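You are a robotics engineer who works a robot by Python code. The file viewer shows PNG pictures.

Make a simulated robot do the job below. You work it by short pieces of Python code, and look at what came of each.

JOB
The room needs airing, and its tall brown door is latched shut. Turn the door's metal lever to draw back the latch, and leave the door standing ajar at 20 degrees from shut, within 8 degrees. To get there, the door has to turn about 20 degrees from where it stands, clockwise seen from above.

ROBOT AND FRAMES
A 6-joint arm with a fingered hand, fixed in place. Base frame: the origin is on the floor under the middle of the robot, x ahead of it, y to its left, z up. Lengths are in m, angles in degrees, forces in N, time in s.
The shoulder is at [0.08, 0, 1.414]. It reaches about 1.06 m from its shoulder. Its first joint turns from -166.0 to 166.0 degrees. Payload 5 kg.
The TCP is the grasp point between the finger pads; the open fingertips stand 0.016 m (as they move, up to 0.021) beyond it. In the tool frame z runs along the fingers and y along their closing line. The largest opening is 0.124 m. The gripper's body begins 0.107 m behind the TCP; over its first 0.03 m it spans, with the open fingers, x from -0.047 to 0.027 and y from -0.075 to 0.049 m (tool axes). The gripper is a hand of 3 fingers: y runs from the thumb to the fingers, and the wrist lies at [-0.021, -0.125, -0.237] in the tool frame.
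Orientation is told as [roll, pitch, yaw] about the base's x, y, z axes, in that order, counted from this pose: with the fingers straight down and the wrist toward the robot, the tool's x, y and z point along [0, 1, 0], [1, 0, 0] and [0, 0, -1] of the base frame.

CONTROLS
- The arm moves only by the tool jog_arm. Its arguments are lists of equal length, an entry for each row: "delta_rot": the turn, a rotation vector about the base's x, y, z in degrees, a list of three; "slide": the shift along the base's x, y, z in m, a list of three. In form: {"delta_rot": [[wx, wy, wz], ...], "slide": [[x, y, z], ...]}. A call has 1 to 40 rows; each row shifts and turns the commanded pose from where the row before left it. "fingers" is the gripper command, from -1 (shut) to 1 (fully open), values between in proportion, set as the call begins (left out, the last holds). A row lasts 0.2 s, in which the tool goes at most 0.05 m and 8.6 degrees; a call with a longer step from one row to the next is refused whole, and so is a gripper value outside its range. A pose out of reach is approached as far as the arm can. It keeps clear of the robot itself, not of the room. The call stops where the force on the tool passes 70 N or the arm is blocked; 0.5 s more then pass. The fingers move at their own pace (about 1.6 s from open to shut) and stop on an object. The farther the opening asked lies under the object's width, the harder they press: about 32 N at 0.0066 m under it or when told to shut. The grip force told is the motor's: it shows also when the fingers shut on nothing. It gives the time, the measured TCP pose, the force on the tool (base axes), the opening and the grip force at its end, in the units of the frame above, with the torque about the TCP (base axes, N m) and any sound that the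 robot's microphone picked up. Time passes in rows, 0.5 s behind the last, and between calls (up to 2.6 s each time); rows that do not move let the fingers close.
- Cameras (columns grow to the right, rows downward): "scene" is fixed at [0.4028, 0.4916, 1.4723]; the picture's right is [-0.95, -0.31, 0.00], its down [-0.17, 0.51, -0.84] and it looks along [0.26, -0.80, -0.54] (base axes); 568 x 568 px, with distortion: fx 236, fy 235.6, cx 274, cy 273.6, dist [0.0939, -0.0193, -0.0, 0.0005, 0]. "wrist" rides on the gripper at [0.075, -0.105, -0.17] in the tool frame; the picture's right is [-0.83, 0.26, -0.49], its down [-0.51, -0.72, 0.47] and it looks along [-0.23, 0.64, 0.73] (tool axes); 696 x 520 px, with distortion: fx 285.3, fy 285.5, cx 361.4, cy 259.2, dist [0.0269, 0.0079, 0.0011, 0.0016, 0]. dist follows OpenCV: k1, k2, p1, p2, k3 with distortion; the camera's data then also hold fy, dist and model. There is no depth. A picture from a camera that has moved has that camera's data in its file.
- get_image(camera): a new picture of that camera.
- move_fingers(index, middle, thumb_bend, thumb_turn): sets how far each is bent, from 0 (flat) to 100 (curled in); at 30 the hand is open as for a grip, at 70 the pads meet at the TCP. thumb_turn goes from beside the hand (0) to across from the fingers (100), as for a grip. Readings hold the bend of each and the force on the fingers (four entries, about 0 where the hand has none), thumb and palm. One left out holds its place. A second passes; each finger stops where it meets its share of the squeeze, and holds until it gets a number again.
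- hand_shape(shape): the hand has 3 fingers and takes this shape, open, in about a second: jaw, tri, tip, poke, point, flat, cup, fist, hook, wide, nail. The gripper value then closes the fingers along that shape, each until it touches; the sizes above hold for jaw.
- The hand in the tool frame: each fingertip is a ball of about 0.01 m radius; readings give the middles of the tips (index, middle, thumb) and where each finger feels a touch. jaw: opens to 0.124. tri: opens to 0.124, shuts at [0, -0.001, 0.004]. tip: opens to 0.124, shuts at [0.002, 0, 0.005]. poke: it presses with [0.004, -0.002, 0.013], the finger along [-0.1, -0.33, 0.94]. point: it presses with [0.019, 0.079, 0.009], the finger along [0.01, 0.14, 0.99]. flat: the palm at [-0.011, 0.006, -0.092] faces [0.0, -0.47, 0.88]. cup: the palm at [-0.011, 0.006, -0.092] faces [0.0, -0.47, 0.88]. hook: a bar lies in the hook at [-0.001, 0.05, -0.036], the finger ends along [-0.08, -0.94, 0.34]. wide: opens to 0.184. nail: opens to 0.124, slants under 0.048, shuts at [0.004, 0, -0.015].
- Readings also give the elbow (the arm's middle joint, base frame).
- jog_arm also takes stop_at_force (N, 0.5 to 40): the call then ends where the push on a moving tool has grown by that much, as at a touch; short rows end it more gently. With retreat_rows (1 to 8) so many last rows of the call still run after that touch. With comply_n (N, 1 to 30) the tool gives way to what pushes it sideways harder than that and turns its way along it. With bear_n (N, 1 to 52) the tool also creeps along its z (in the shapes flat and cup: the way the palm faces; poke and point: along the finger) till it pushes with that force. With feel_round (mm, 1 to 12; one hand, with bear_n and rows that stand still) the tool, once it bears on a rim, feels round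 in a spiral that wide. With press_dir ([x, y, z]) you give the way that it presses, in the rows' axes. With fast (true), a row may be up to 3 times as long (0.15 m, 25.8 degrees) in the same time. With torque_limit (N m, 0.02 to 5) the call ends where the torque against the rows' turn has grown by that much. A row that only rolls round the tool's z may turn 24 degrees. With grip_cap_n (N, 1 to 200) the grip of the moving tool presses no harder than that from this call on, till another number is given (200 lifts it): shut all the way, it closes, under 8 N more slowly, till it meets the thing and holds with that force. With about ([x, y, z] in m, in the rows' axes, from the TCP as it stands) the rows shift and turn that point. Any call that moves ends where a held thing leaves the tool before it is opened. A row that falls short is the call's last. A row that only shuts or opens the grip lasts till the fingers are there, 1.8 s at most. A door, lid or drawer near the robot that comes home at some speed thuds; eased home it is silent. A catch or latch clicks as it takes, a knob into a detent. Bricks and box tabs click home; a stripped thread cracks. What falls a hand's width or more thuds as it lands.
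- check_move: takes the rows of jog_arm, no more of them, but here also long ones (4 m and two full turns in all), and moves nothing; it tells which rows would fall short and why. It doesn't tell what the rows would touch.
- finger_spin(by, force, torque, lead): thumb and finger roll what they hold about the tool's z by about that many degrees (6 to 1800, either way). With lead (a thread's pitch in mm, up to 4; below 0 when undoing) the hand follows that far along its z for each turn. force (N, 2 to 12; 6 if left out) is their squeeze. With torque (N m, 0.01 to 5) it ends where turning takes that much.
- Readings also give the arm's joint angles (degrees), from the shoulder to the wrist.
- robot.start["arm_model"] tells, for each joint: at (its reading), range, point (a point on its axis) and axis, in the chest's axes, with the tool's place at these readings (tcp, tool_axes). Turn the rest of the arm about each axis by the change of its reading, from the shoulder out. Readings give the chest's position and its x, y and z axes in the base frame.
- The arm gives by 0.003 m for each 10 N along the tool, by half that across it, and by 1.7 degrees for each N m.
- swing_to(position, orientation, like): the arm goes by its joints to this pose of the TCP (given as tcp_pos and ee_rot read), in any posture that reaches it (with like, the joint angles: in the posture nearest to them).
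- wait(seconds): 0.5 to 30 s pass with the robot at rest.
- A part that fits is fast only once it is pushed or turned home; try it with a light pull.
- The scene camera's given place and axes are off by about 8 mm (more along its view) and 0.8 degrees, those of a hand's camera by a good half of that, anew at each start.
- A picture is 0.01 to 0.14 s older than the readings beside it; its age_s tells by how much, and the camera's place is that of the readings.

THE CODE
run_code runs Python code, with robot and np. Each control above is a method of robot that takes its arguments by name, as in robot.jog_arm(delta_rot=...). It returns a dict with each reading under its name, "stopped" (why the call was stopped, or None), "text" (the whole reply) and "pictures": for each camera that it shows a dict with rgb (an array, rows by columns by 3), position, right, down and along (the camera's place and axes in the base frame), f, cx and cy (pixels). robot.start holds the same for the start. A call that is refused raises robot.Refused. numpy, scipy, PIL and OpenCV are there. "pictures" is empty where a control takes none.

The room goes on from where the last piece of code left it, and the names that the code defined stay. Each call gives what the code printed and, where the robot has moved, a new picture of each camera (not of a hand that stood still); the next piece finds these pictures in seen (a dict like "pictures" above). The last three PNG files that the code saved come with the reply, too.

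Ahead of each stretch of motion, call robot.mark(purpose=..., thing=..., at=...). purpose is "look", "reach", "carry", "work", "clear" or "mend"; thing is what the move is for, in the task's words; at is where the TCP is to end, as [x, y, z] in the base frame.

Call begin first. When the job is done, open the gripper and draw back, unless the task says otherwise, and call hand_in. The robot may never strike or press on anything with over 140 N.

Request:
begin()

```text
The code runs in /workdir/runs/start0.
time_s: 0.0
tcp_pos: [0.6023, -0.4378, 1.1723]
ee_rot: [0.0, 0.0, 0.0]
ft_force: [-0.2, 0.3, -0.5]
torque: [0.02, -0.02, 0.01]
gripper_width: 0.1236
grip_force: 0.0
shape: jaw
bend: [30.0, 30.0, 30.0, 97.0]
finger forces: [0.1, 0.1, 0.1, 0.0, 0.0, 0.0]
fingertips: [[0.0091, 0.0714, 0.0033], [-0.0156, 0.0726, 0.0045], [0.0001, -0.0713, 0.0022]]
joint angles: [49.1, 47.3, 0.0, 90.8, 28.8, -109.4, -32.3]
elbow: [0.2966, -0.2494, 1.1631]
chest position: [0.0002, -0.0005, 1.4133]
chest axes: [[1.0, 0.0, 0.0], [0.0, 1.0, 0.0001], [0.0, -0.0001, 1.0]]
at 0 s; pictures: scene, wrist
```

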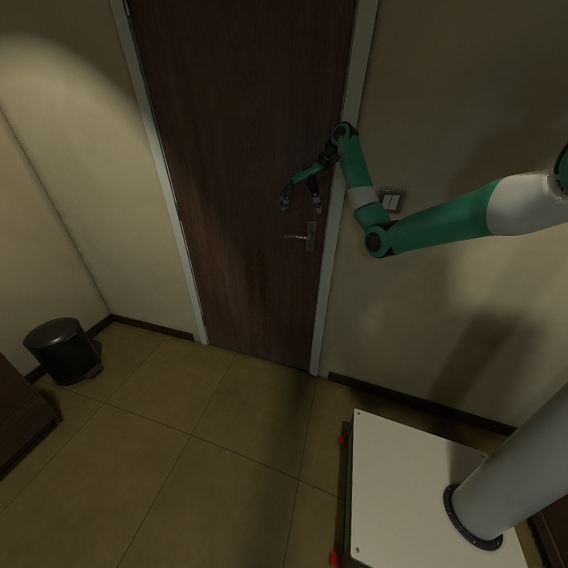

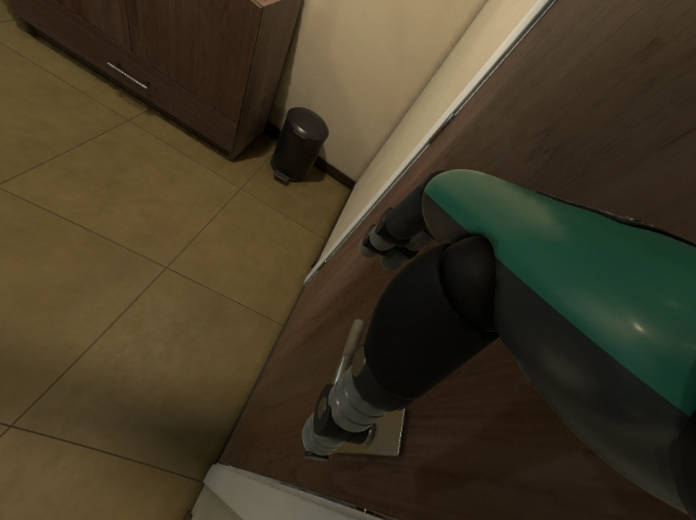

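```python
import cv2, json
from PIL import Image
st=robot.start
print(st.keys())
print(st['text'] if 'text' in st else '')
print(st['arm_model'])
for k,p in st['pictures'].items():
    print(k,{a:b for a,b in p.items() if a!='rgb'})
def save(img,name,box=None,s=3,gain=1.0,gamma=1.0):
    a=img if box is None else img[box[1]:box[3],box[0]:box[2]]
    a=(np.clip((a/255.*gain),0,1)**gamma*255).astype(np.uint8)
    a=cv2.resize(a,None,fx=s,fy=s,interpolation=cv2.INTER_CUBIC)
    Image.fromarray(a).save(name)
S0=st['pictures']['scene'];W0=st['pictures']['wrist']
save(S0['rgb'],'a.png',None,2,1.5,0.7)
save(S0['rgb'],'b.png',(260,170,360,270),10,1.8,0.7)
save(W0['rgb'],'c.png',None,2,1.3,0.7)
```

```text
dict_keys(['stopped', 'text', 'time_s', 'tcp_pos', 'ee_rot', 'ft_force', 'torque', 'gripper_width', 'grip_force', 'shape', 'bend', 'finger forces', 'fingertips', 'joint angles', 'elbow', 'chest position', 'chest axes', 'pictures', 'arm_model'])
time_s: 0.0
tcp_pos: [0.6023, -0.4378, 1.1723]
ee_rot: [0.0, 0.0, 0.0]
ft_force: [-0.2, 0.3, -0.5]
torque: [0.02, -0.02, 0.01]
gripper_width: 0.1236
grip_force: 0.0
shape: jaw
bend: [30.0, 30.0, 30.0, 97.0]
finger forces: [0.1, 0.1, 0.1, 0.0, 0.0, 0.0]
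fingertips: [[0.0091, 0.0714, 0.0033], [-0.0156, 0.0726, 0.0045], [0.0001, -0.0713, 0.0022]]
joint angles: [49.1, 47.3, 0.0, 90.8, 28.8, -109.4, -32.3]
elbow: [0.2966, -0.2494, 1.1631]
chest position: [0.0002, -0.0005, 1.4133]
chest axes: [[1.0, 0.0, 0.0], [0.0, 1.0, 0.0001], [0.0, -0.0001, 1.0]]
{'at': [49.15, 47.31, 0.0, 90.83, 28.83, -109.37, -32.33], 'range': [[-164.0, 164.0], [-66.0, 124.0], [0.0, 0.0], [2.0, 147.0], [-164.0, 164.0], [-115.0, 55.0], [-172.0, 172.0]], 'point': [[0.08, 0.0001, 0.1069], [0.08, 0.0001, 0.0002], [0.1398, -0.0691, -0.0842], [0.2971, -0.251, -0.2521], [0.3678, -0.3327, -0.1908], [0.477, -0.459, -0.0044], [0.5192, -0.4591, -0.0603]], 'axis': [[0.0, -0.0001, -1.0], [-0.7564, -0.6541, 0.0], [0.0, 0.0, 0.0], [-0.7564, -0.6541, 0.0], [0.4365, -0.5047, 0.7448], [-0.4277, -0.8447, -0.3218], [0.6019, -0.0006, -0.7985]], 'slides': [False, False, False, False, False, False, False], 'tcp': [0.6019, -0.4378, -0.2419], 'tool_axes': [[0.0008, 1.0, -0.0002], [1.0, -0.0008, 0.0001], [0.0001, -0.0002, -1.0]]}
scene {'position': array([0.4028, 0.4916, 1.4723]), 'right': array([-0.9499, -0.3126,  0.    ]), 'down': array([-0.1687,  0.5125, -0.842 ]), 'along': array([ 0.2632, -0.7998, -0.5395]), 'f': 236.0, 'cx': 274.0, 'cy': 273.6, 'fy': 235.6, 'dist': array([ 0.0939, -0.0193, -0.    ,  0.0005,  0.    ]), 'model': 'radial', 'age_s': 0.082}
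wrist {'position': array([ 0.496 , -0.361 ,  1.3411]), 'right': array([ 0.2603, -0.8304,  0.4926]), 'down': array([-0.7217, -0.5063, -0.472 ]), 'along': array([ 0.6414, -0.2326, -0.7312]), 'f': 285.3, 'cx': 361.4, 'cy': 259.2, 'fy': 285.5, 'dist': array([0.0269, 0.0079, 0.0011, 0.0016, 0.    ]), 'model': 'radial', 'age_s': 0.046}
at 0 s; pictures: a.png, b.png, c.png
```

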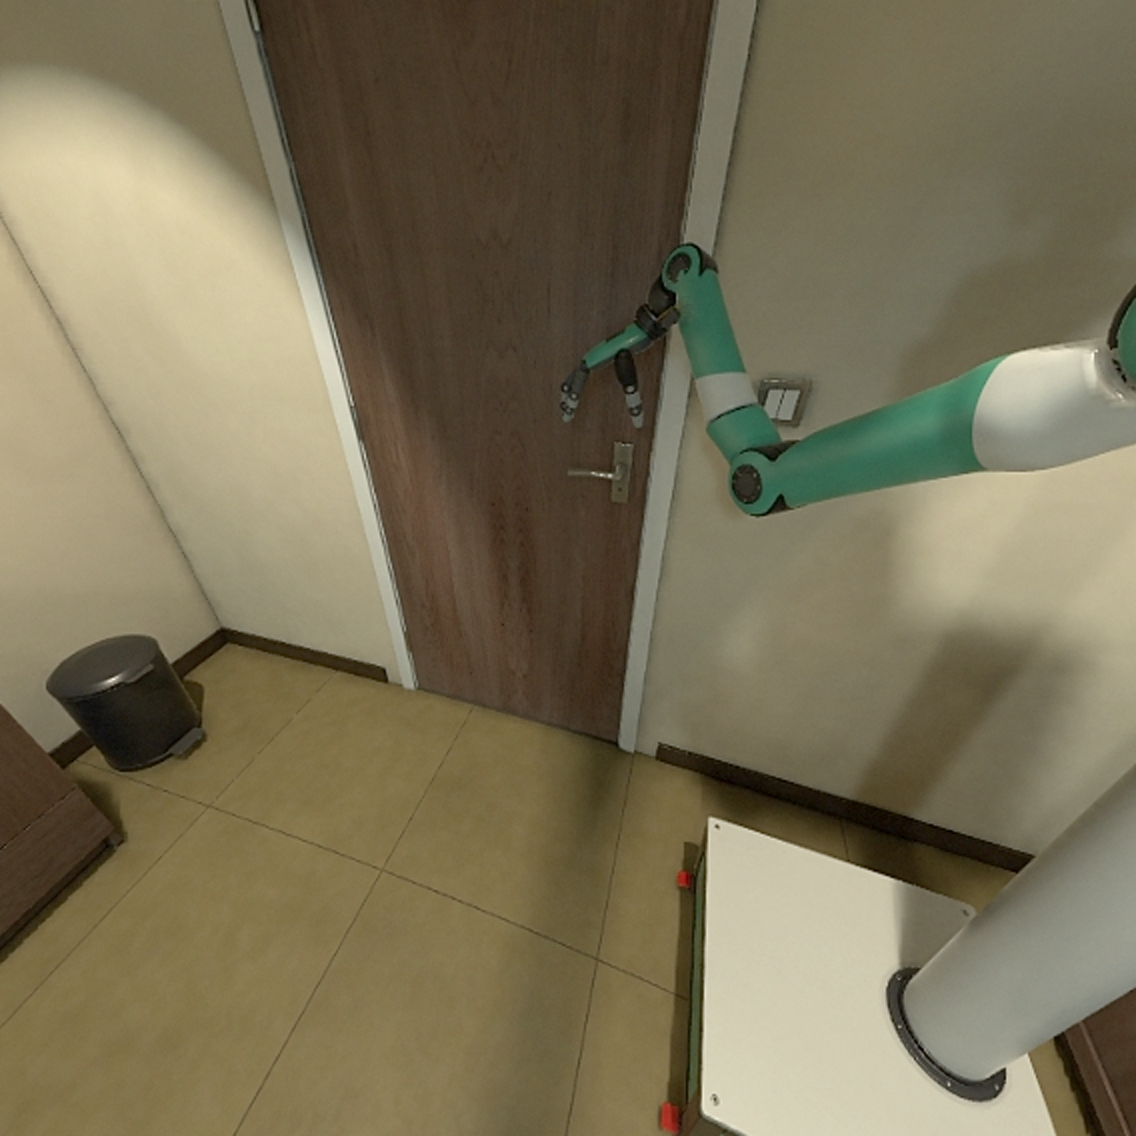

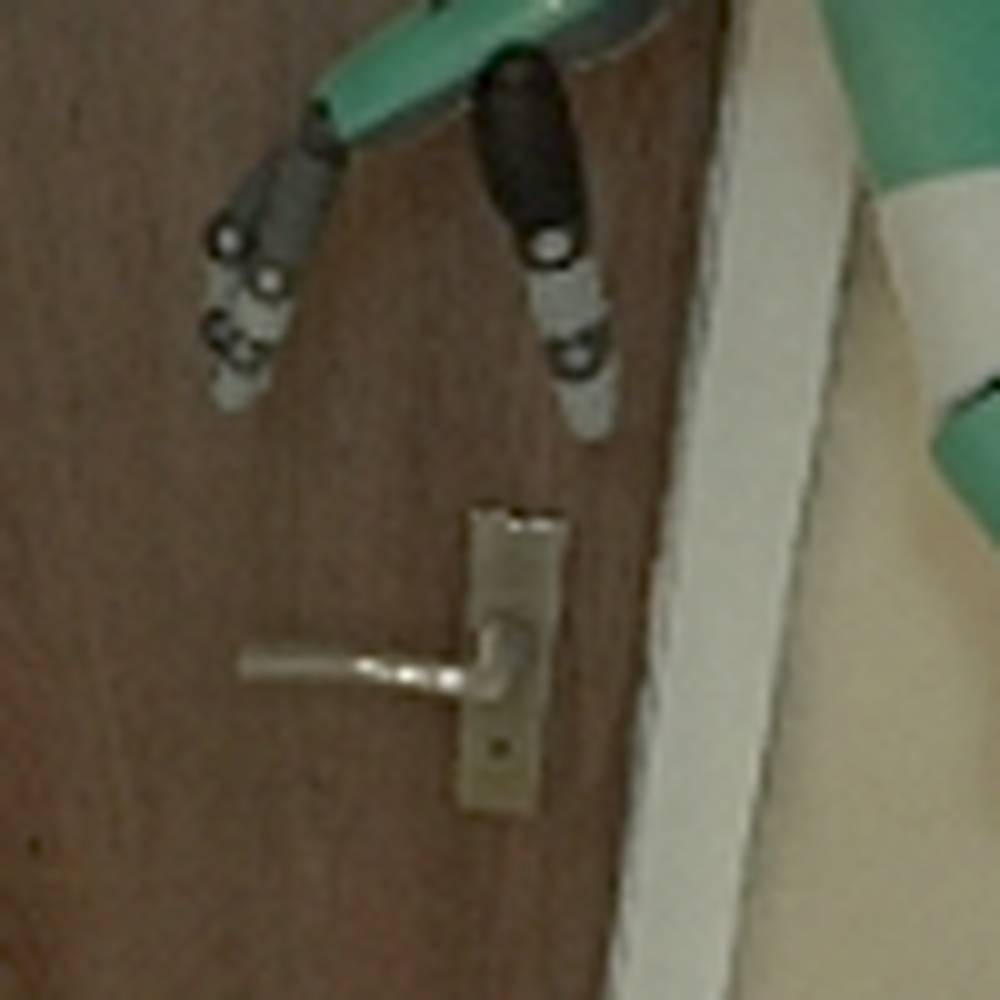

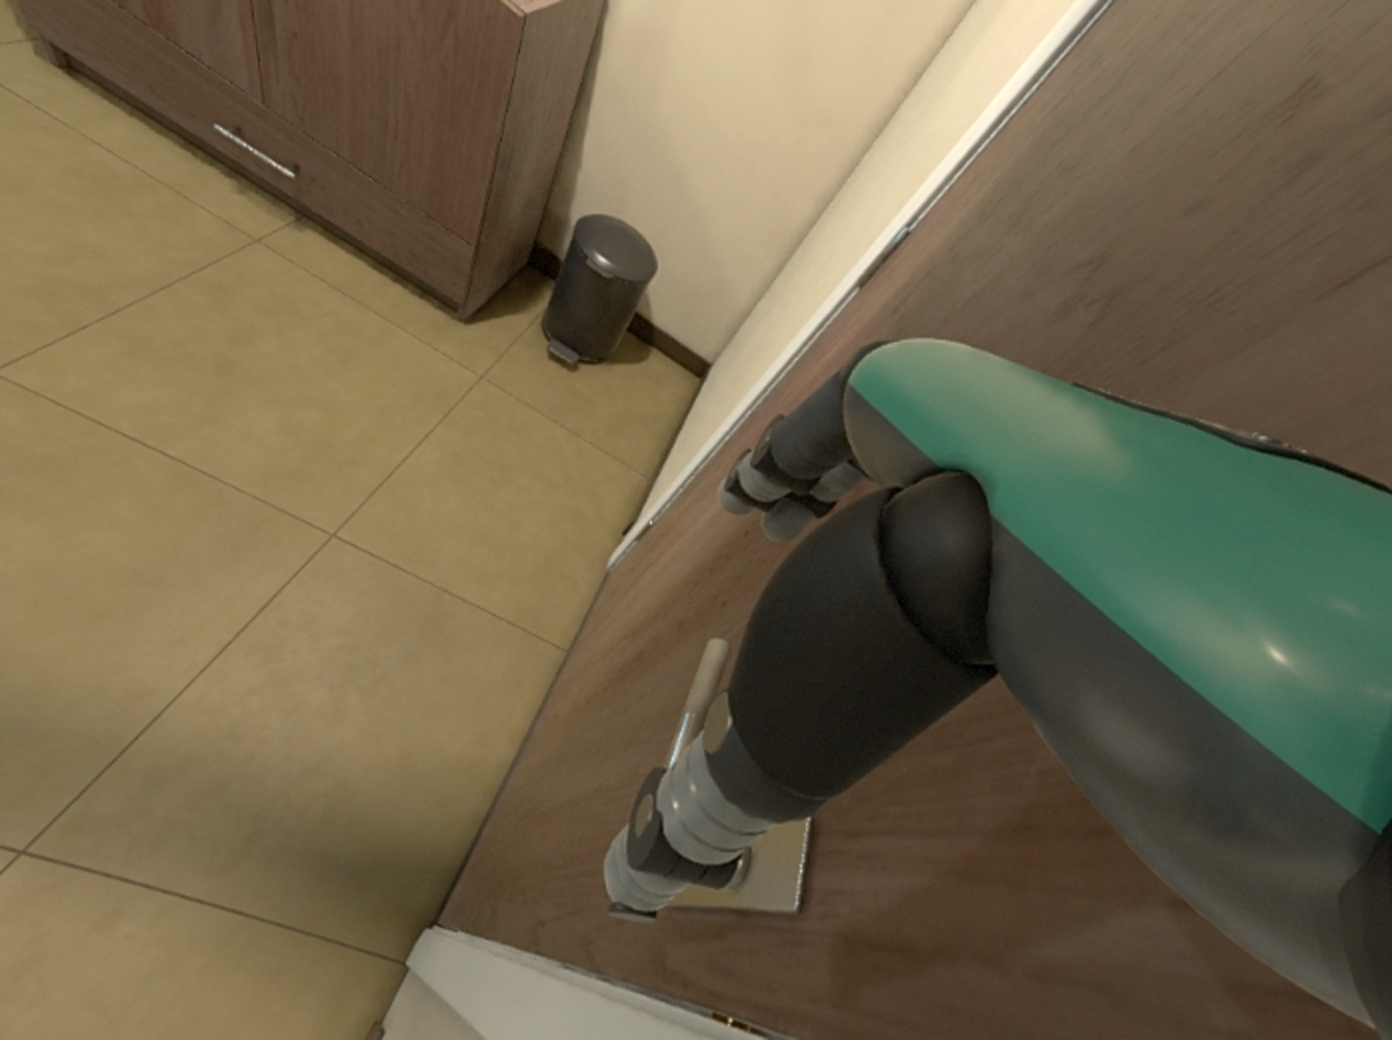

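```python
def K(p): return np.array([[p['f'],0,p['cx']],[0,p['fy'],p['cy']],[0,0,1.]])
def Rc(p): return np.array([p['right'],p['down'],p['along']]).T
def ray(p,uv):
    n=cv2.undistortPointsIter(np.array([[uv]],float),K(p),np.array(p['dist']),None,None,(3,100,1e-10))[0,0]
    d=Rc(p)@np.array([n[0],n[1],1]);return np.array(p['position']),d/np.linalg.norm(d)
def proj(p,X):
    X=np.atleast_2d(X).astype(float)
    c=(X-p['position'])@Rc(p)
    return cv2.projectPoints(c,np.zeros(3),np.zeros(3),K(p),np.array(p['dist']))[0][:,0]
def onplane(p,uv,ax,val):
    o,d=ray(p,uv);return o+d*(val-o[ax])/d[ax]
def tri(obs):
    A=np.zeros((3,3));b=np.zeros(3);rs=[]
    for p,uv in obs:
        o,d=ray(p,uv);M=np.eye(3)-np.outer(d,d);A+=M;b+=M@o;rs.append((o,M))
    X=np.linalg.solve(A,b);return X,[round(float(np.linalg.norm(M@(X-o))),4) for o,M in rs]
np.set_printoptions(precision=4,suppress=True)
def z(u,v,s,box=(0,0)): return ((u+.5)/s-.5+box[0],(v+.5)/s-.5+box[1])
print('door bottom scene',onplane(S0,z(418,688,2),2,0.0),onplane(S0,z(618,743,2),2,0.0))
print('door bottom wrist',onplane(W0,z(610,572,2),2,0.0),onplane(W0,z(437,925,2),2,0.0))
print('skirt',onplane(S0,z(657,760,2),2,0.0),onplane(S0,z(1020,872,2),2,0.0),onplane(S0,z(228,642,2),2,0.0),onplane(S0,z(386,682,2),2,0.0))
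print('lever tip',tri([(S0,z(240,662,10,(260,170))),(W0,z(718,645,2))]))
print('plate top right',tri([(S0,z(566,520,10,(260,170))),(W0,z(800,910,2))]))
print('door corners',tri([(S0,z(418,688,2)),(W0,z(610,572,2))]),tri([(S0,z(618,743,2)),(W0,z(437,925,2))]))
R0=np.array([[0,1,0],[1,0,0],[0,0,-1.]]).T
tips=np.array(st['fingertips'])@R0.T+st['tcp_pos']
print(tips, (proj(S0,tips)-[260,170]+.5)*10, proj(W0,tips)*2)
save(W0['rgb'],'a.png',(280,290,430,480),6,1.5,0.7)
save(W0['rgb'],'b.png',(170,420,430,520),5,1.5,0.7)
save(S0['rgb'],'c.png',(90,0,210,200),5,1.5,0.7)
```

```text
door bottom scene [ 1.2874 -0.5642  0.    ] [ 0.4979 -0.5696  0.    ]
door bottom wrist [ 1.2992 -0.5374  0.    ] [ 0.509  -0.5424  0.    ]
skirt [ 0.3629 -0.5498  0.    ] [-0.5794 -0.5553  0.    ] [ 2.1901 -0.5505  0.    ] [ 1.4234 -0.5533  0.    ]
lever tip (array([ 0.6765, -0.4863,  1.0291]), [0.0019, 0.0019])
plate top right (array([ 0.5424, -0.5298,  1.0977]), [0.0005, 0.0005])
door corners (array([ 1.2637, -0.5306,  0.0494]), [0.0051, 0.0051]) (array([ 0.5018, -0.5371,  0.0441]), [0.0068, 0.0068])
[[ 0.6737 -0.4287  1.169 ]
 [ 0.6749 -0.4534  1.1678]
 [ 0.531  -0.4377  1.1701]] [[219.378  400.986 ]
 [233.6311 385.7778]
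 [572.6464 425.1833]] [[762.331  489.9347]
 [805.207  517.2558]
 [683.2185 847.7601]]
at 0 s; pictures: a.png, b.png, c.png
```

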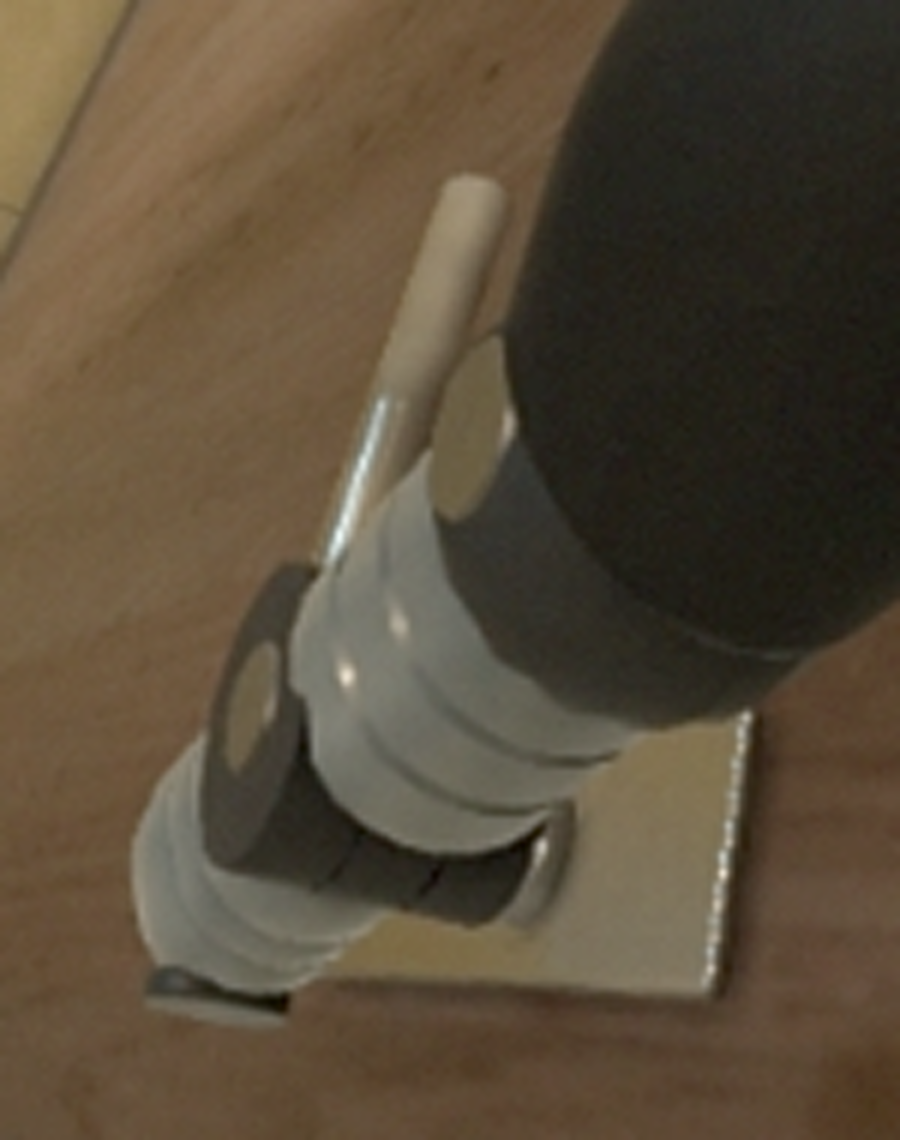

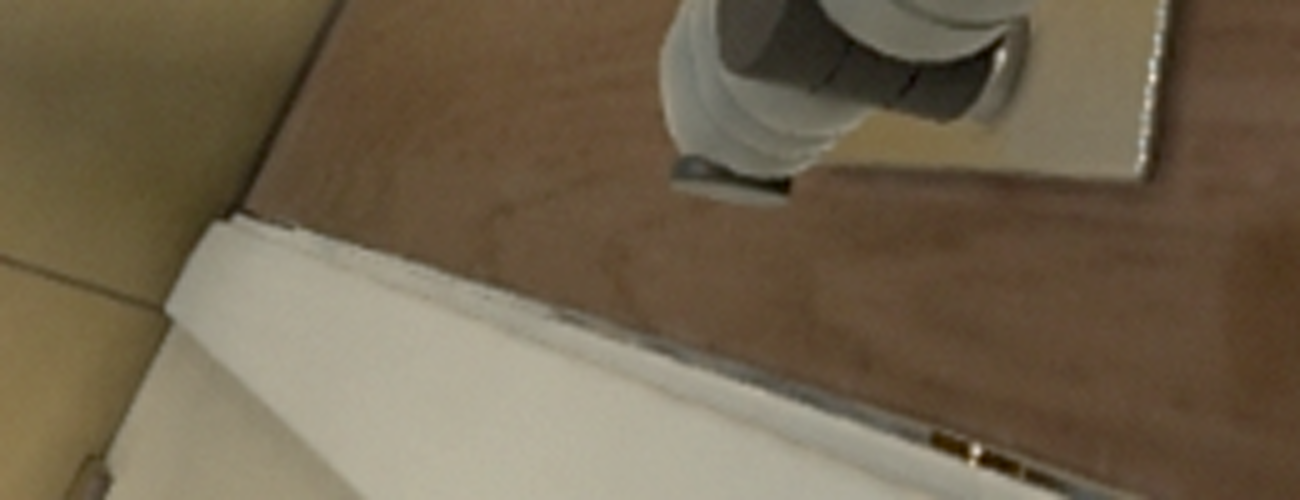

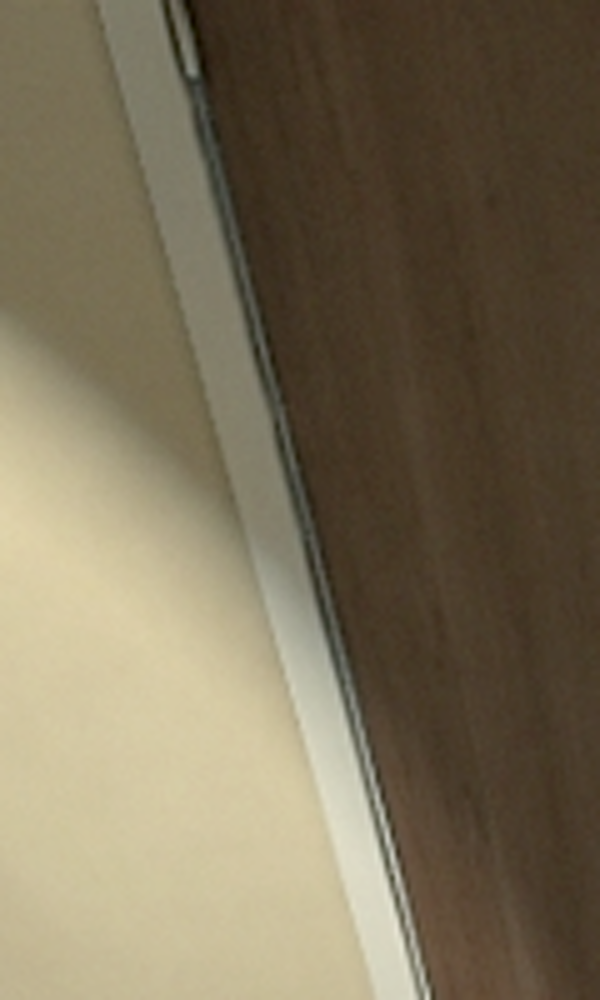

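```python
from PIL import ImageDraw
def crop(img,box,s,gain=1.5,gamma=0.7,pts=None,step=10):
    a=img[box[1]:box[3],box[0]:box[2]]
    a=(np.clip((a/255.*gain),0,1)**gamma*255).astype(np.uint8)
    a=cv2.resize(a,None,fx=s,fy=s,interpolation=cv2.INTER_CUBIC)
    im=Image.fromarray(a);d=ImageDraw.Draw(im)
    for u in range((box[0]//step+1)*step,box[2],step):
        x=(u-box[0]+.5)*s;d.line([x,0,x,6],fill='yellow');d.text((x+2,6),str(u),fill='yellow')
    for v in range((box[1]//step+1)*step,box[3],step):
        y=(v-box[1]+.5)*s;d.line([0,y,6,y],fill='yellow');d.text((8,y-5),str(v),fill='yellow')
    if pts is not None:
        for u,v in pts:
            x=(u-box[0]+.5)*s;y=(v-box[1]+.5)*s;d.ellipse([x-2,y-2,x+2,y+2],fill='red')
    return im
crop(W0['rgb'],(290,180,470,310),7,pts=proj(W0,tips)).save('a.png')
crop(S0['rgb'],(0,290,340,500),4,2.0,step=20).save('b.png')
crop(W0['rgb'],(380,40,570,180),6,1.2).save('c.png')
for uv in [(334,535),(22,852),(483,377),(258,240)]: print('W',onplane(W0,z(*uv,2),2,0))
for uv in [(383,870),(598,960),(210,806)]: print('S',onplane(S0,z(*uv,2),2,0))
```

```text
W [1.0515 0.0302 0.    ]
W [0.4487 0.028  0.    ]
W [1.6572 0.0328 0.    ]
W [1.6582 0.64   0.    ]
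S [1.0396 0.0066 0.    ]
S [0.4378 0.0083 0.    ]
S [1.6402 0.0058 0.    ]
at 0 s; pictures: a.png, b.png, c.png
```

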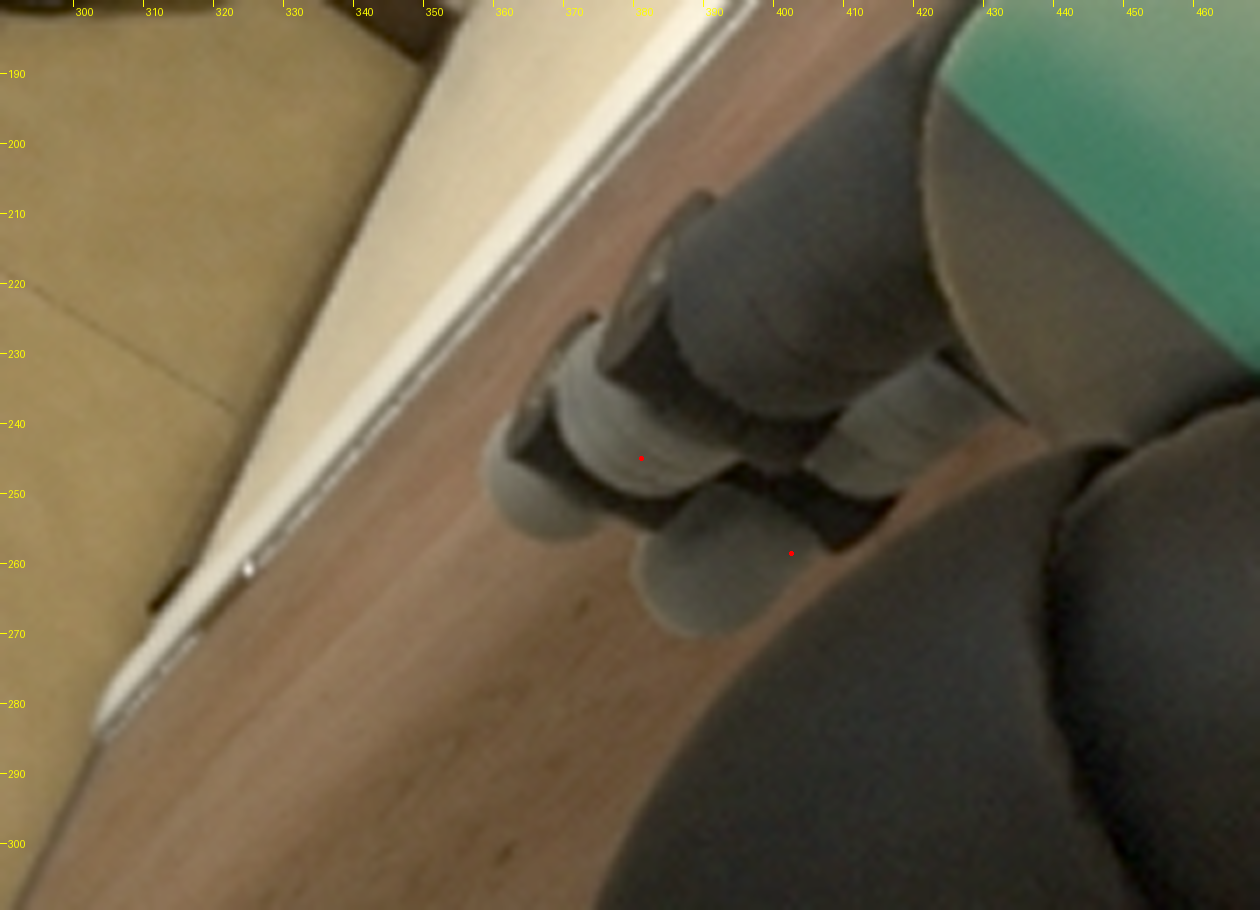

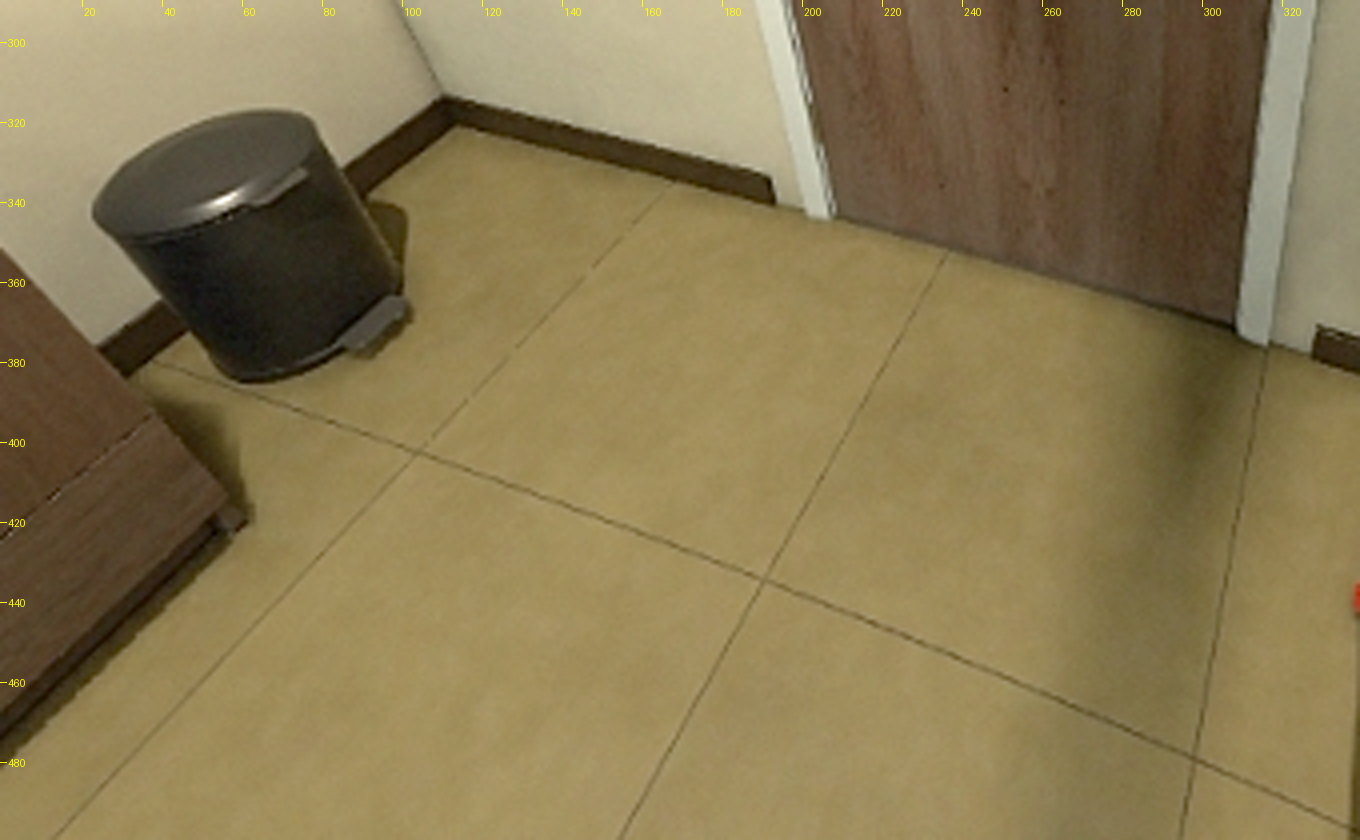

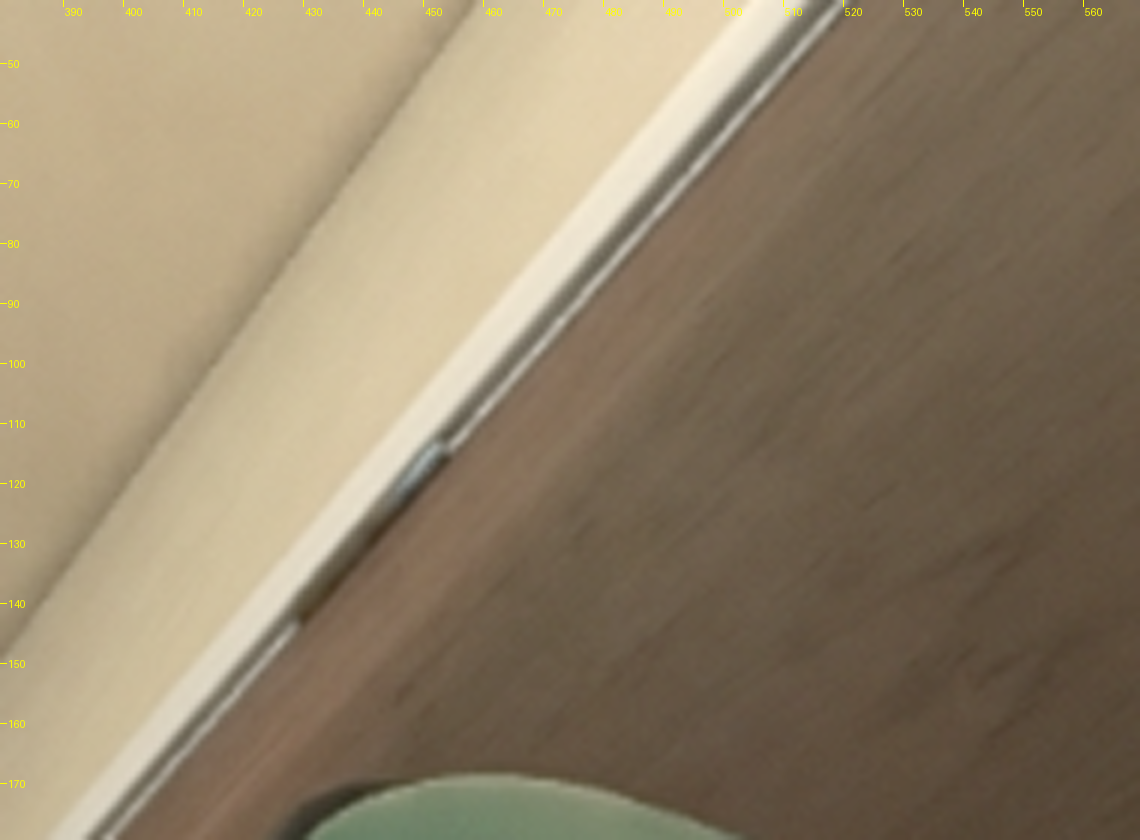

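```python
from scipy.spatial.transform import Rotation as Rot
from scipy.optimize import least_squares
def Rtool(rpy): return Rot.from_euler('xyz',rpy,degrees=True).as_matrix()@R0
def adj(p,d):
    R=Rc(p);q=dict(p);q['position']=np.array(p['position'])+R@d[:3]
    R2=R@Rot.from_rotvec(d[3:6]).as_matrix();q['right'],q['down'],q['along']=R2.T;return q
b4=(0,290);bs=(260,170)
feat={'f1':[('S',S0,z(765,581,4,b4)),('W',W0,z(334,535,2))],
'f2':[('S',S0,z(1195,759,4,b4)),('W',W0,z(22,852,2))],
'f3':[('S',S0,z(419,453,4,b4)),('W',W0,z(483,377,2))],
'f4':[('S',S0,z(453,126,4,b4)),('W',W0,z(702,378,2))],
'f5':[('S',S0,z(1270,343,4,b4)),('W',W0,z(168,312,5,(170,420)))],
'tip':[('S',S0,z(240,662,10,bs)),('W',W0,z(475,190,6,(280,290)))],
'ptr':[('S',S0,z(566,522,10,bs)),('W',W0,z(712,993,6,(280,290)))]}
known=[('W',W0,tips[0],(369,246.5),1.5),('W',W0,tips[1],(390.5,260),1.5),('W',W0,tips[2],(321.2,435.3),4),
('S',S0,tips[0],(283.2,208.3),.7),('S',S0,tips[2],(318.3,211.0),.7)]
def BA():
    names=list(feat);X0=np.concatenate([np.zeros(12)]+[tri([(p,uv) for _,p,uv in feat[n]])[0] for n in names])
    def res(x):
        d={'S':x[:6],'W':x[6:12]};r=[x[:3]/[.008,.008,.012],x[3:6]/np.radians(.8),x[6:9]/.005,x[9:12]/np.radians(.5)]
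        for i,n in enumerate(names):
            X=x[12+3*i:15+3*i]
            for c,p,uv in feat[n]: r.append((proj(adj(p,d[c]),X)[0]-uv)/(.5 if c=='S' else 1.))
            if n[0]=='f': r.append([X[2]/.001])
        for c,p,X,uv,s in known: r.append((proj(adj(p,d[c]),X)[0]-uv)/s)
        return np.concatenate(r)
    s=least_squares(res,X0,x_scale=.01);C=np.linalg.inv(s.jac.T@s.jac);sd=np.sqrt(np.diag(C))
    print('cost',s.cost,'S',s.x[:3],np.degrees(s.x[3:6]),'W',s.x[6:9],np.degrees(s.x[9:12]))
    for i,n in enumerate(names): print(n,s.x[12+3*i:15+3*i],sd[12+3*i:15+3*i])
    print(np.round(s.fun,1))
    return s.x[:6],s.x[6:12],{n:s.x[12+3*i:15+3*i] for i,n in enumerate(names)}
dS,dW,P=BA()
S=adj(S0,dS);W=adj(W0,dW)
yp=P['ptr'][1];yl=P['tip'][1]
for n,uv in dict(tl=(472,513),tr=(566,522),bl=(457,805),br=(535,812),rose=(505,645),key=(500,747)).items(): print(n,onplane(S,z(*uv,10,bs),1,yp))
for uv in [(240,662),(360,667),(450,680),(488,682)]: print('lever',onplane(S,z(*uv,10,bs),1,yl))
print('door bottom',onplane(S,z(835,215,4,b4),2,.008),onplane(S,z(1235,324,4,b4),2,.008),onplane(W,z(610,572,2),2,.008),onplane(W,z(437,925,2),2,.008))
print('hinge',onplane(S,z(190,75,5,(90,0)),1,yp),onplane(S,z(178,10,5,(90,0)),1,yp),onplane(W,(452,114),1,yp))
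am=st['arm_model']
def fk(q):
    T=np.eye(4);pts=[]
    for i in range(7):
        pts.append(T[:3,:3]@np.array(am['point'][i])+T[:3,3]+[0,0,1.414])
        a=np.array(am['axis'][i])
        if not a.any(): continue
        R=Rot.from_rotvec(a/np.linalg.norm(a)*np.radians(q[i]-am['at'][i])).as_matrix();p=np.array(am['point'][i])
        M=np.eye(4);M[:3,:3]=R;M[:3,3]=p-R@p;T=T@M
    return T[:3,:3]@np.array(am['tcp'])+T[:3,3]+[0,0,1.414],T[:3,:3]@np.array(am['tool_axes']).T,np.array(pts)
def ik(p,R,q0):
    def r(q):
        a,B,_=fk(q);return np.r_[(a-p)*100,Rot.from_matrix(B@R.T).as_rotvec()*30,q[2]]
    s=least_squares(r,q0);return s.x,s.cost
def rv(ax,deg): return Rot.from_rotvec(np.array(ax,float)*np.radians(deg)).as_matrix()
print(fk(am['at'])[:2])
```

```text
cost 4.325841621283349 S [-0.0011  0.      0.0022] [-0.1662 -0.4275  0.4574] W [ 0.01   -0.0024  0.0042] [-0.1632  0.2216 -0.0583]
f1 [ 1.0586  0.0158 -0.    ] [0.0087 0.0083 0.001 ]
f2 [ 0.4559  0.0159 -0.0001] [0.0076 0.0082 0.001 ]
f3 [1.6641 0.0149 0.    ] [0.0129 0.0097 0.001 ]
f4 [ 2.2216 -0.5405 -0.    ] [0.0187 0.0128 0.001 ]
f5 [ 0.4558 -0.5424  0.0001] [0.0069 0.0082 0.001 ]
tip [ 0.6907 -0.5015  1.0175] [0.0026 0.0026 0.0037]
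ptr [ 0.5522 -0.5509  1.0823] [0.0018 0.0035 0.0041]
[-0.1  0.   0.2 -0.2 -0.5  0.6  2.  -0.5  0.8 -0.3  0.4 -0.1 -0.  -0.1
 -0.1  0.  -0.   0.1 -0.2 -0.3 -0.3 -0.1 -0.1  0.1  0.2  0.2  0.   0.1
 -0.1 -0.1 -0.2 -0.  -0.2  0.5  0.4  0.3  0.1  0.   0.   0.  -0.  -0.
 -0.  -0.   0.   0.   0.1  0.4  0.3  0.2 -0.9 -0.3  0.4  0.3 -0.5]
tl [ 0.5953 -0.5509  1.0823]
tr [ 0.5522 -0.5509  1.0823]
bl [ 0.5925 -0.5509  0.933 ]
br [ 0.554  -0.5509  0.9348]
rose [ 0.5752 -0.5509  1.0199]
key [ 0.5736 -0.5509  0.9671]
lever [ 0.6908 -0.5015  1.0176]
lever [ 0.6331 -0.5015  1.0224]
lever [ 0.5909 -0.5015  1.0213]
lever [ 0.5734 -0.5015  1.0225]
door bottom [ 1.3051 -0.552   0.008 ] [ 0.5176 -0.5551  0.008 ] [ 1.3021 -0.5524  0.008 ] [ 0.5146 -0.5556  0.008 ]
hinge [ 1.2947 -0.5509  1.7558] [ 1.2908 -0.5509  1.7856] [ 1.3182 -0.5509  1.09  ]
(array([ 0.6019, -0.4378,  1.1721]), array([[ 0.0008,  1.    ,  0.0001],
       [ 1.    , -0.0008, -0.0002],
       [-0.0002,  0.0001, -1.    ]]))
at 0 s; pictures: none, as the robot has not moved
```

```python
SP=np.array([0.574,-0.551,1.02]);H=np.array([1.305,-0.548,0]);G=np.array([0.658,-0.501,1.02])
def grip_R(a,psi):  # psi: swivel about the closing line
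    return rv([1,0,0],-(90-a))@rv([0,0,1],-90)@R0@rv([0,1,0],psi)
def pose(G,Rg,lev,door):
    A=rv([0,1,0],lev);B=rv([0,0,1],-door)
    return H+B@(SP+A@(G-SP)-H),B@A@Rg
for a in (20,35,45):
  for psi in (0,10,20):
    Rg=grip_R(a,psi);q=np.array(am['at']);print('a',a,'psi',psi,'z',Rg[:,2])
    for lev,door in [(0,0),(45,0),(45,4),(0,8),(0,20)]:
        p,R=pose(G,Rg,lev,door);q,c=ik(p,R,q);print('   ',lev,door,np.round(q),round(c,3),np.round(fk(q)[2][3],2),np.round(fk(q)[2][5],2))
crop(S0['rgb'],(270,140,350,220),14,2.0).save('a.png')
T0=np.array(st['tcp_pos'])
for n,uv in dict(mcp=(320,135),pip1=(228,240),pip2=(268,282),dip=(243,352),tip=(237,388),tb=(520,70),tm=(550,245),td=(578,355),tt=(588,415)).items():
    print(n,(onplane(S,z(*uv,10,bs),1,-0.425)-T0)@R0)
```

```text
a 20 psi 0 z [ 0.     -0.9397 -0.342 ]
    0 0 [  23.   31.   -0.   51. -111.  -71.  106.] 0.0 [ 0.31 -0.1   1.08] [ 0.64 -0.24  0.98]
    45 0 [  25.   25.   -0.   55. -111.  -57.   64.] 0.0 [ 0.27 -0.09  1.05] [ 0.59 -0.24  0.95]
    45 4 [  19.   25.   -0.   54. -108.  -66.   61.] 0.0 [ 0.28 -0.07  1.06] [ 0.62 -0.19  0.95]
    0 8 [  13.   35.    0.   43. -108.  -88.  103.] 0.0 [ 0.34 -0.06  1.1 ] [ 0.69 -0.15  0.98]
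    0 20 [   2.   53.   -0.   12.  -98. -110.  111.] 4.163 [ 0.44 -0.01  1.2 ] [ 0.75 -0.02  1.  ]
a 20 psi 10 z [ 0.1736 -0.9254 -0.3368]
    0 0 [  25.   24.   -0.   61. -113.  -60.  110.] 0.0 [ 0.27 -0.09  1.05] [ 0.6  -0.24  0.98]
    45 0 [  27.   19.   -0.   68. -102.  -46.   59.] 0.0 [ 0.24 -0.08  1.04] [ 0.56 -0.24  0.98]
    45 4 [  21.   19.   -0.   68. -100.  -56.   57.] 0.0 [ 0.24 -0.06  1.04] [ 0.59 -0.19  0.98]
    0 8 [  15.   27.   -0.   57. -109.  -78.  104.] 0.0 [ 0.3  -0.06  1.06] [ 0.65 -0.15  0.98]
    0 20 [   2.   51.    0.   12. -101. -106.  117.] 0.068 [ 0.43 -0.01  1.19] [ 0.74 -0.02  0.98]
a 20 psi 20 z [ 0.342  -0.883  -0.3214]
    0 0 [ 28.  19.  -0.  67.  63.  49. -62.] 0.0 [ 0.23 -0.08  1.04] [ 0.56 -0.26  0.98]
    45 0 [  30.   15.   -0.   77.   91.   36. -128.] 0.0 [ 0.21 -0.07  1.02] [ 0.53 -0.26  1.  ]
    45 4 [  23.   15.    0.   78.   91.   47. -128.] 0.0 [ 0.21 -0.06  1.02] [ 0.55 -0.2   1.  ]
    0 8 [ 16.  20.  -0.  66.  69.  67. -71.] 0.0 [ 0.25 -0.05  1.04] [ 0.6  -0.15  0.98]
    0 20 [  2.  35.  -0.  41.  73.  96. -71.] 0.0 [ 0.35 -0.01  1.1 ] [ 0.7  -0.02  0.98]
a 35 psi 0 z [ 0.     -0.8192 -0.5736]
    0 0 [ 23.  29.  -0.  65. -91. -67.  87.] 0.0 [ 0.3  -0.09  1.07] [ 0.64 -0.23  1.05]
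    45 0 [ 23.  31.   0.  53. -94. -66.  52.] 0.0 [ 0.31 -0.1   1.08] [ 0.64 -0.23  1.  ]
    45 4 [ 18.  32.   0.  51. -93. -75.  53.] 0.0 [ 0.32 -0.08  1.08] [ 0.67 -0.19  1.  ]
    0 8 [ 13.  32.  -0.  59. -92. -85.  89.] 0.0 [ 0.33 -0.06  1.08] [ 0.69 -0.14  1.05]
    0 20 [   2.   57.    0.   12.  -85. -107.  111.] 0.047 [ 0.45 -0.01  1.22] [ 0.78 -0.02  1.06]
a 35 psi 10 z [ 0.1736 -0.8067 -0.5649]
    0 0 [ 25.  23.   0.  73. -89. -57.  90.] 0.0 [ 0.26 -0.08  1.05] [ 0.6  -0.24  1.05]
    45 0 [ 24.  25.   0.  66. -85. -58.  47.] 0.0 [ 0.27 -0.09  1.06] [ 0.61 -0.24  1.03]
    45 4 [ 19.  26.  -0.  65. -85. -68.  48.] 0.0 [ 0.29 -0.07  1.06] [ 0.63 -0.19  1.03]
    0 8 [ 14.  25.  -0.  70. -91. -75.  91.] 0.0 [ 0.29 -0.05  1.06] [ 0.65 -0.15  1.05]
    0 20 [   1.   41.   -0.   43.  -91. -101.  101.] 0.0 [ 0.38 -0.01  1.13] [ 0.74 -0.02  1.05]
a 35 psi 20 z [ 0.342  -0.7698 -0.539 ]
    0 0 [ 28.  19.  -0.  79. -88. -46.  94.] 0.0 [ 0.23 -0.08  1.03] [ 0.56 -0.25  1.04]
    45 0 [ 27.  21.   0.  76. -73. -51.  42.] 0.0 [ 0.25 -0.08  1.04] [ 0.58 -0.25  1.05]
    45 4 [ 21.  21.  -0.  76. -76. -61.  45.] 0.0 [ 0.25 -0.07  1.04] [ 0.6  -0.2   1.05]
    0 8 [ 16.  20.  -0.  77. -91. -66.  95.] 0.0 [ 0.25 -0.05  1.04] [ 0.6  -0.15  1.04]
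    0 20 [  1.  32.   0.  57. -94. -93. 102.] 0.0 [ 0.34 -0.01  1.08] [ 0.7  -0.01  1.04]
a 45 psi 0 z [ 0.     -0.7071 -0.7071]
    0 0 [ 24.  30.  -0.  71. -77. -68.  75.] 0.0 [ 0.3  -0.1   1.07] [ 0.64 -0.24  1.1 ]
    45 0 [ 22.  37.  -0.  48. -86. -73.  49.] 0.0 [ 0.34 -0.11  1.11] [ 0.67 -0.24  1.03]
    45 4 [ 18.  38.   0.  45. -85. -81.  50.] 0.0 [ 0.35 -0.09  1.11] [ 0.7  -0.2   1.03]
    0 8 [ 14.  32.   0.  66. -81. -85.  81.] 0.0 [ 0.33 -0.06  1.08] [ 0.69 -0.15  1.1 ]
    0 20 [   3.   49.   -0.   36.  -80. -106.   97.] 0.0 [ 0.42 -0.02  1.17] [ 0.78 -0.03  1.1 ]
a 45 psi 10 z [ 0.1736 -0.6964 -0.6964]
    0 0 [ 26.  24.  -0.  79. -73. -59.  77.] 0.0 [ 0.26 -0.09  1.05] [ 0.6  -0.25  1.09]
    45 0 [ 24.  31.   0.  62. -77. -67.  43.] 0.0 [ 0.3  -0.1   1.08] [ 0.64 -0.25  1.06]
    45 4 [ 19.  31.  -0.  61. -78. -75.  46.] 0.0 [ 0.32 -0.08  1.08] [ 0.66 -0.2   1.06]
    0 8 [ 15.  26.   0.  76. -79. -77.  83.] 0.0 [ 0.29 -0.06  1.06] [ 0.64 -0.15  1.09]
    0 20 [   2.   39.   -0.   54.  -83. -100.   96.] 0.0 [ 0.37 -0.01  1.12] [ 0.74 -0.03  1.09]
a 45 psi 20 z [ 0.342  -0.6645 -0.6645]
    0 0 [ 29.  20.   0.  84. -69. -49.  80.] 0.0 [ 0.23 -0.08  1.04] [ 0.56 -0.26  1.08]
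    45 0 [ 26.  26.   0.  73. -67. -61.  39.] 0.0 [ 0.28 -0.1   1.06] [ 0.61 -0.26  1.08]
    45 4 [ 21.  26.   0.  73. -70. -70.  43.] 0.0 [ 0.28 -0.08  1.06] [ 0.63 -0.21  1.08]
    0 8 [ 17.  20.  -0.  83. -78. -68.  87.] 0.0 [ 0.25 -0.05  1.04] [ 0.6  -0.16  1.08]
    0 20 [  2.  31.   0.  65. -84. -93.  98.] 0.0 [ 0.33 -0.01  1.08] [ 0.7  -0.02  1.08]
mcp [ 0.0128  0.038  -0.0968]
pip1 [ 0.0128  0.0737 -0.0565]
pip2 [ 0.0128  0.0571 -0.0417]
dip [ 0.0128  0.0669 -0.0137]
tip [0.0128 0.0693 0.0009]
tb [ 0.0128 -0.0356 -0.1224]
tm [ 0.0128 -0.052  -0.0627]
td [ 0.0128 -0.0664 -0.023 ]
tt [ 0.0128 -0.0724 -0.0004]
at 0 s; pictures: a.png
```

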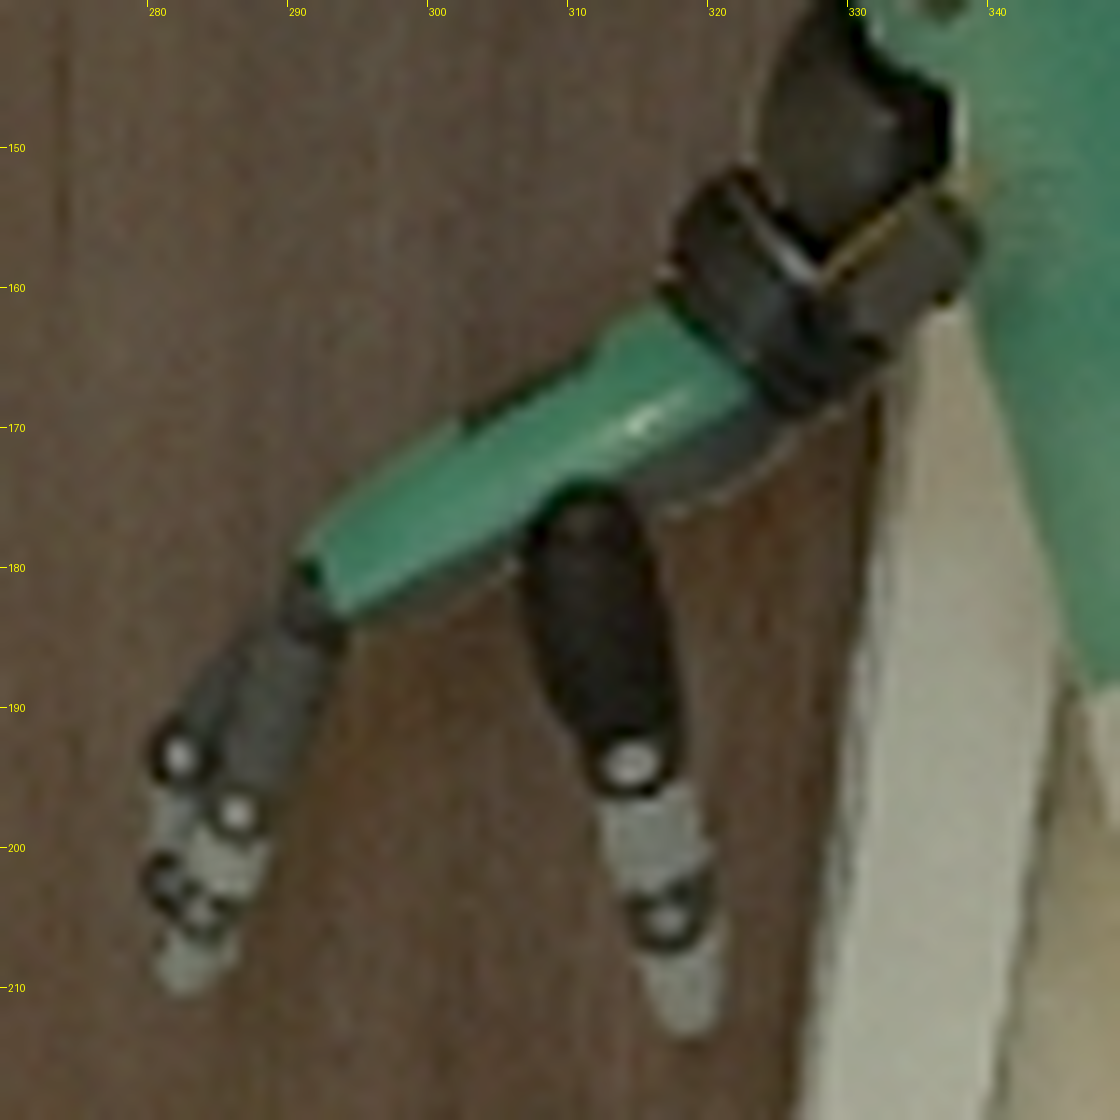

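```python
def rows(poses,p0,R_0):
    sl=[];dr=[]
    for p,R in poses:
        sl.append((p-p0).tolist());dr.append(np.degrees(Rot.from_matrix(R@R_0.T).as_rotvec()).tolist());p0,R_0=p,R
    return dict(slide=sl,delta_rot=dr)
def prof(n,ramp=3):
    v=np.array([min(1,(i+1)/(ramp+.5),(n-i)/(ramp+.5)) for i in range(n)]);return np.cumsum(v)/v.sum()
def line(p0,Ra,p1,Rb,n,bulge=(0,0,0),ramp=3):
    w=Rot.from_matrix(Rb@Ra.T).as_rotvec()
    return [(p0+(p1-p0)*s+np.array(bulge)*4*s*(1-s),Rot.from_rotvec(w*s).as_matrix()@Ra) for s in prof(n,ramp)]
Rg=grip_R(38,10);PRE=G-0.07*Rg[:,2]
path=line(T0,R0,PRE,Rg,17,(0,0.012,0.01),2)
rw=rows(path,T0,R0);print(PRE,np.linalg.norm(rw['delta_rot'],axis=1).max())
q=np.array(am['at'])
box=np.array([[x,y,zz] for x in(-.037,.031) for y in(-.083,.091) for zz in(-.1,.015)])
for p,R in path:
    q,c=ik(p,R,q);print(np.round(q),round(c,3),np.round(fk(q)[2][5],2),(box@R.T+p).min(0))
print(robot.check_move(**rw)['text'])
```

```text
[ 0.6458 -0.4467  1.0624] 6.323294677893772
[  49.   46.    0.   93.   28. -108.  -31.] 0.0 [ 0.47 -0.45  1.41] [ 0.5171 -0.4772  1.1532]
[  48.   43.   -0.   97.   25. -105.  -28.] 0.0 [ 0.46 -0.43  1.4 ] [ 0.5132 -0.4821  1.1449]
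[  47.   40.   -0.  102.   22. -101.  -25.] 0.0 [ 0.46 -0.41  1.38] [ 0.5095 -0.488   1.1342]
[ 46.  36.  -0. 106.  18. -96. -22.] 0.0 [ 0.45 -0.39  1.37] [ 0.5071 -0.4936  1.1232]
[ 45.  33.  -0. 109.  13. -91. -19.] 0.0 [ 0.45 -0.36  1.35] [ 0.5061 -0.4989  1.1121]
[ 43.  29.   0. 112.   8. -86. -15.] 0.0 [ 0.45 -0.34  1.33] [ 0.5066 -0.5037  1.1008]
[ 41.  26.  -0. 113.   2. -81. -10.] 0.0 [ 0.45 -0.32  1.31] [ 0.5086 -0.508   1.0895]
[ 38.  23.   0. 114.  -4. -75.  -5.] 0.0 [ 0.45 -0.3   1.29] [ 0.5121 -0.5118  1.0781]
[ 36.  21.   0. 114. -11. -69.   2.] 0.0 [ 0.46 -0.28  1.27] [ 0.5171 -0.515   1.0669]
[ 33.  18.  -0. 113. -20. -64.   9.] 0.0 [ 0.47 -0.26  1.25] [ 0.5235 -0.5176  1.0557]
[ 31.  17.  -0. 112. -29. -60.  19.] 0.0 [ 0.48 -0.24  1.23] [ 0.5314 -0.5195  1.0447]
[ 28.  16.  -0. 109. -39. -57.  29.] 0.0 [ 0.5  -0.23  1.2 ] [ 0.5406 -0.5208  1.0339]
[ 26.  16.  -0. 105. -50. -56.  41.] 0.0 [ 0.52 -0.21  1.18] [ 0.5511 -0.5214  1.0234]
[ 24.  16.  -0. 101. -61. -57.  52.] 0.0 [ 0.54 -0.2   1.16] [ 0.5627 -0.5214  1.0122]
[ 22.  17.   0.  95. -70. -59.  64.] 0.0 [ 0.56 -0.19  1.13] [ 0.5755 -0.5208  0.9994]
[ 21.  18.   0.  91. -77. -61.  72.] 0.0 [ 0.57 -0.19  1.11] [ 0.5864 -0.52    0.9891]
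[ 21.  19.   0.  88. -80. -63.  77.] 0.0 [ 0.58 -0.19  1.11] [ 0.592  -0.5194  0.984 ]
every row is in reach
fingertips at the last pose, as now bent (base frame): [[0.655, -0.492, 1.116], [0.63, -0.497, 1.114], [0.646, -0.404, 1.004]]
at 0 s; pictures: scene, wrist
```

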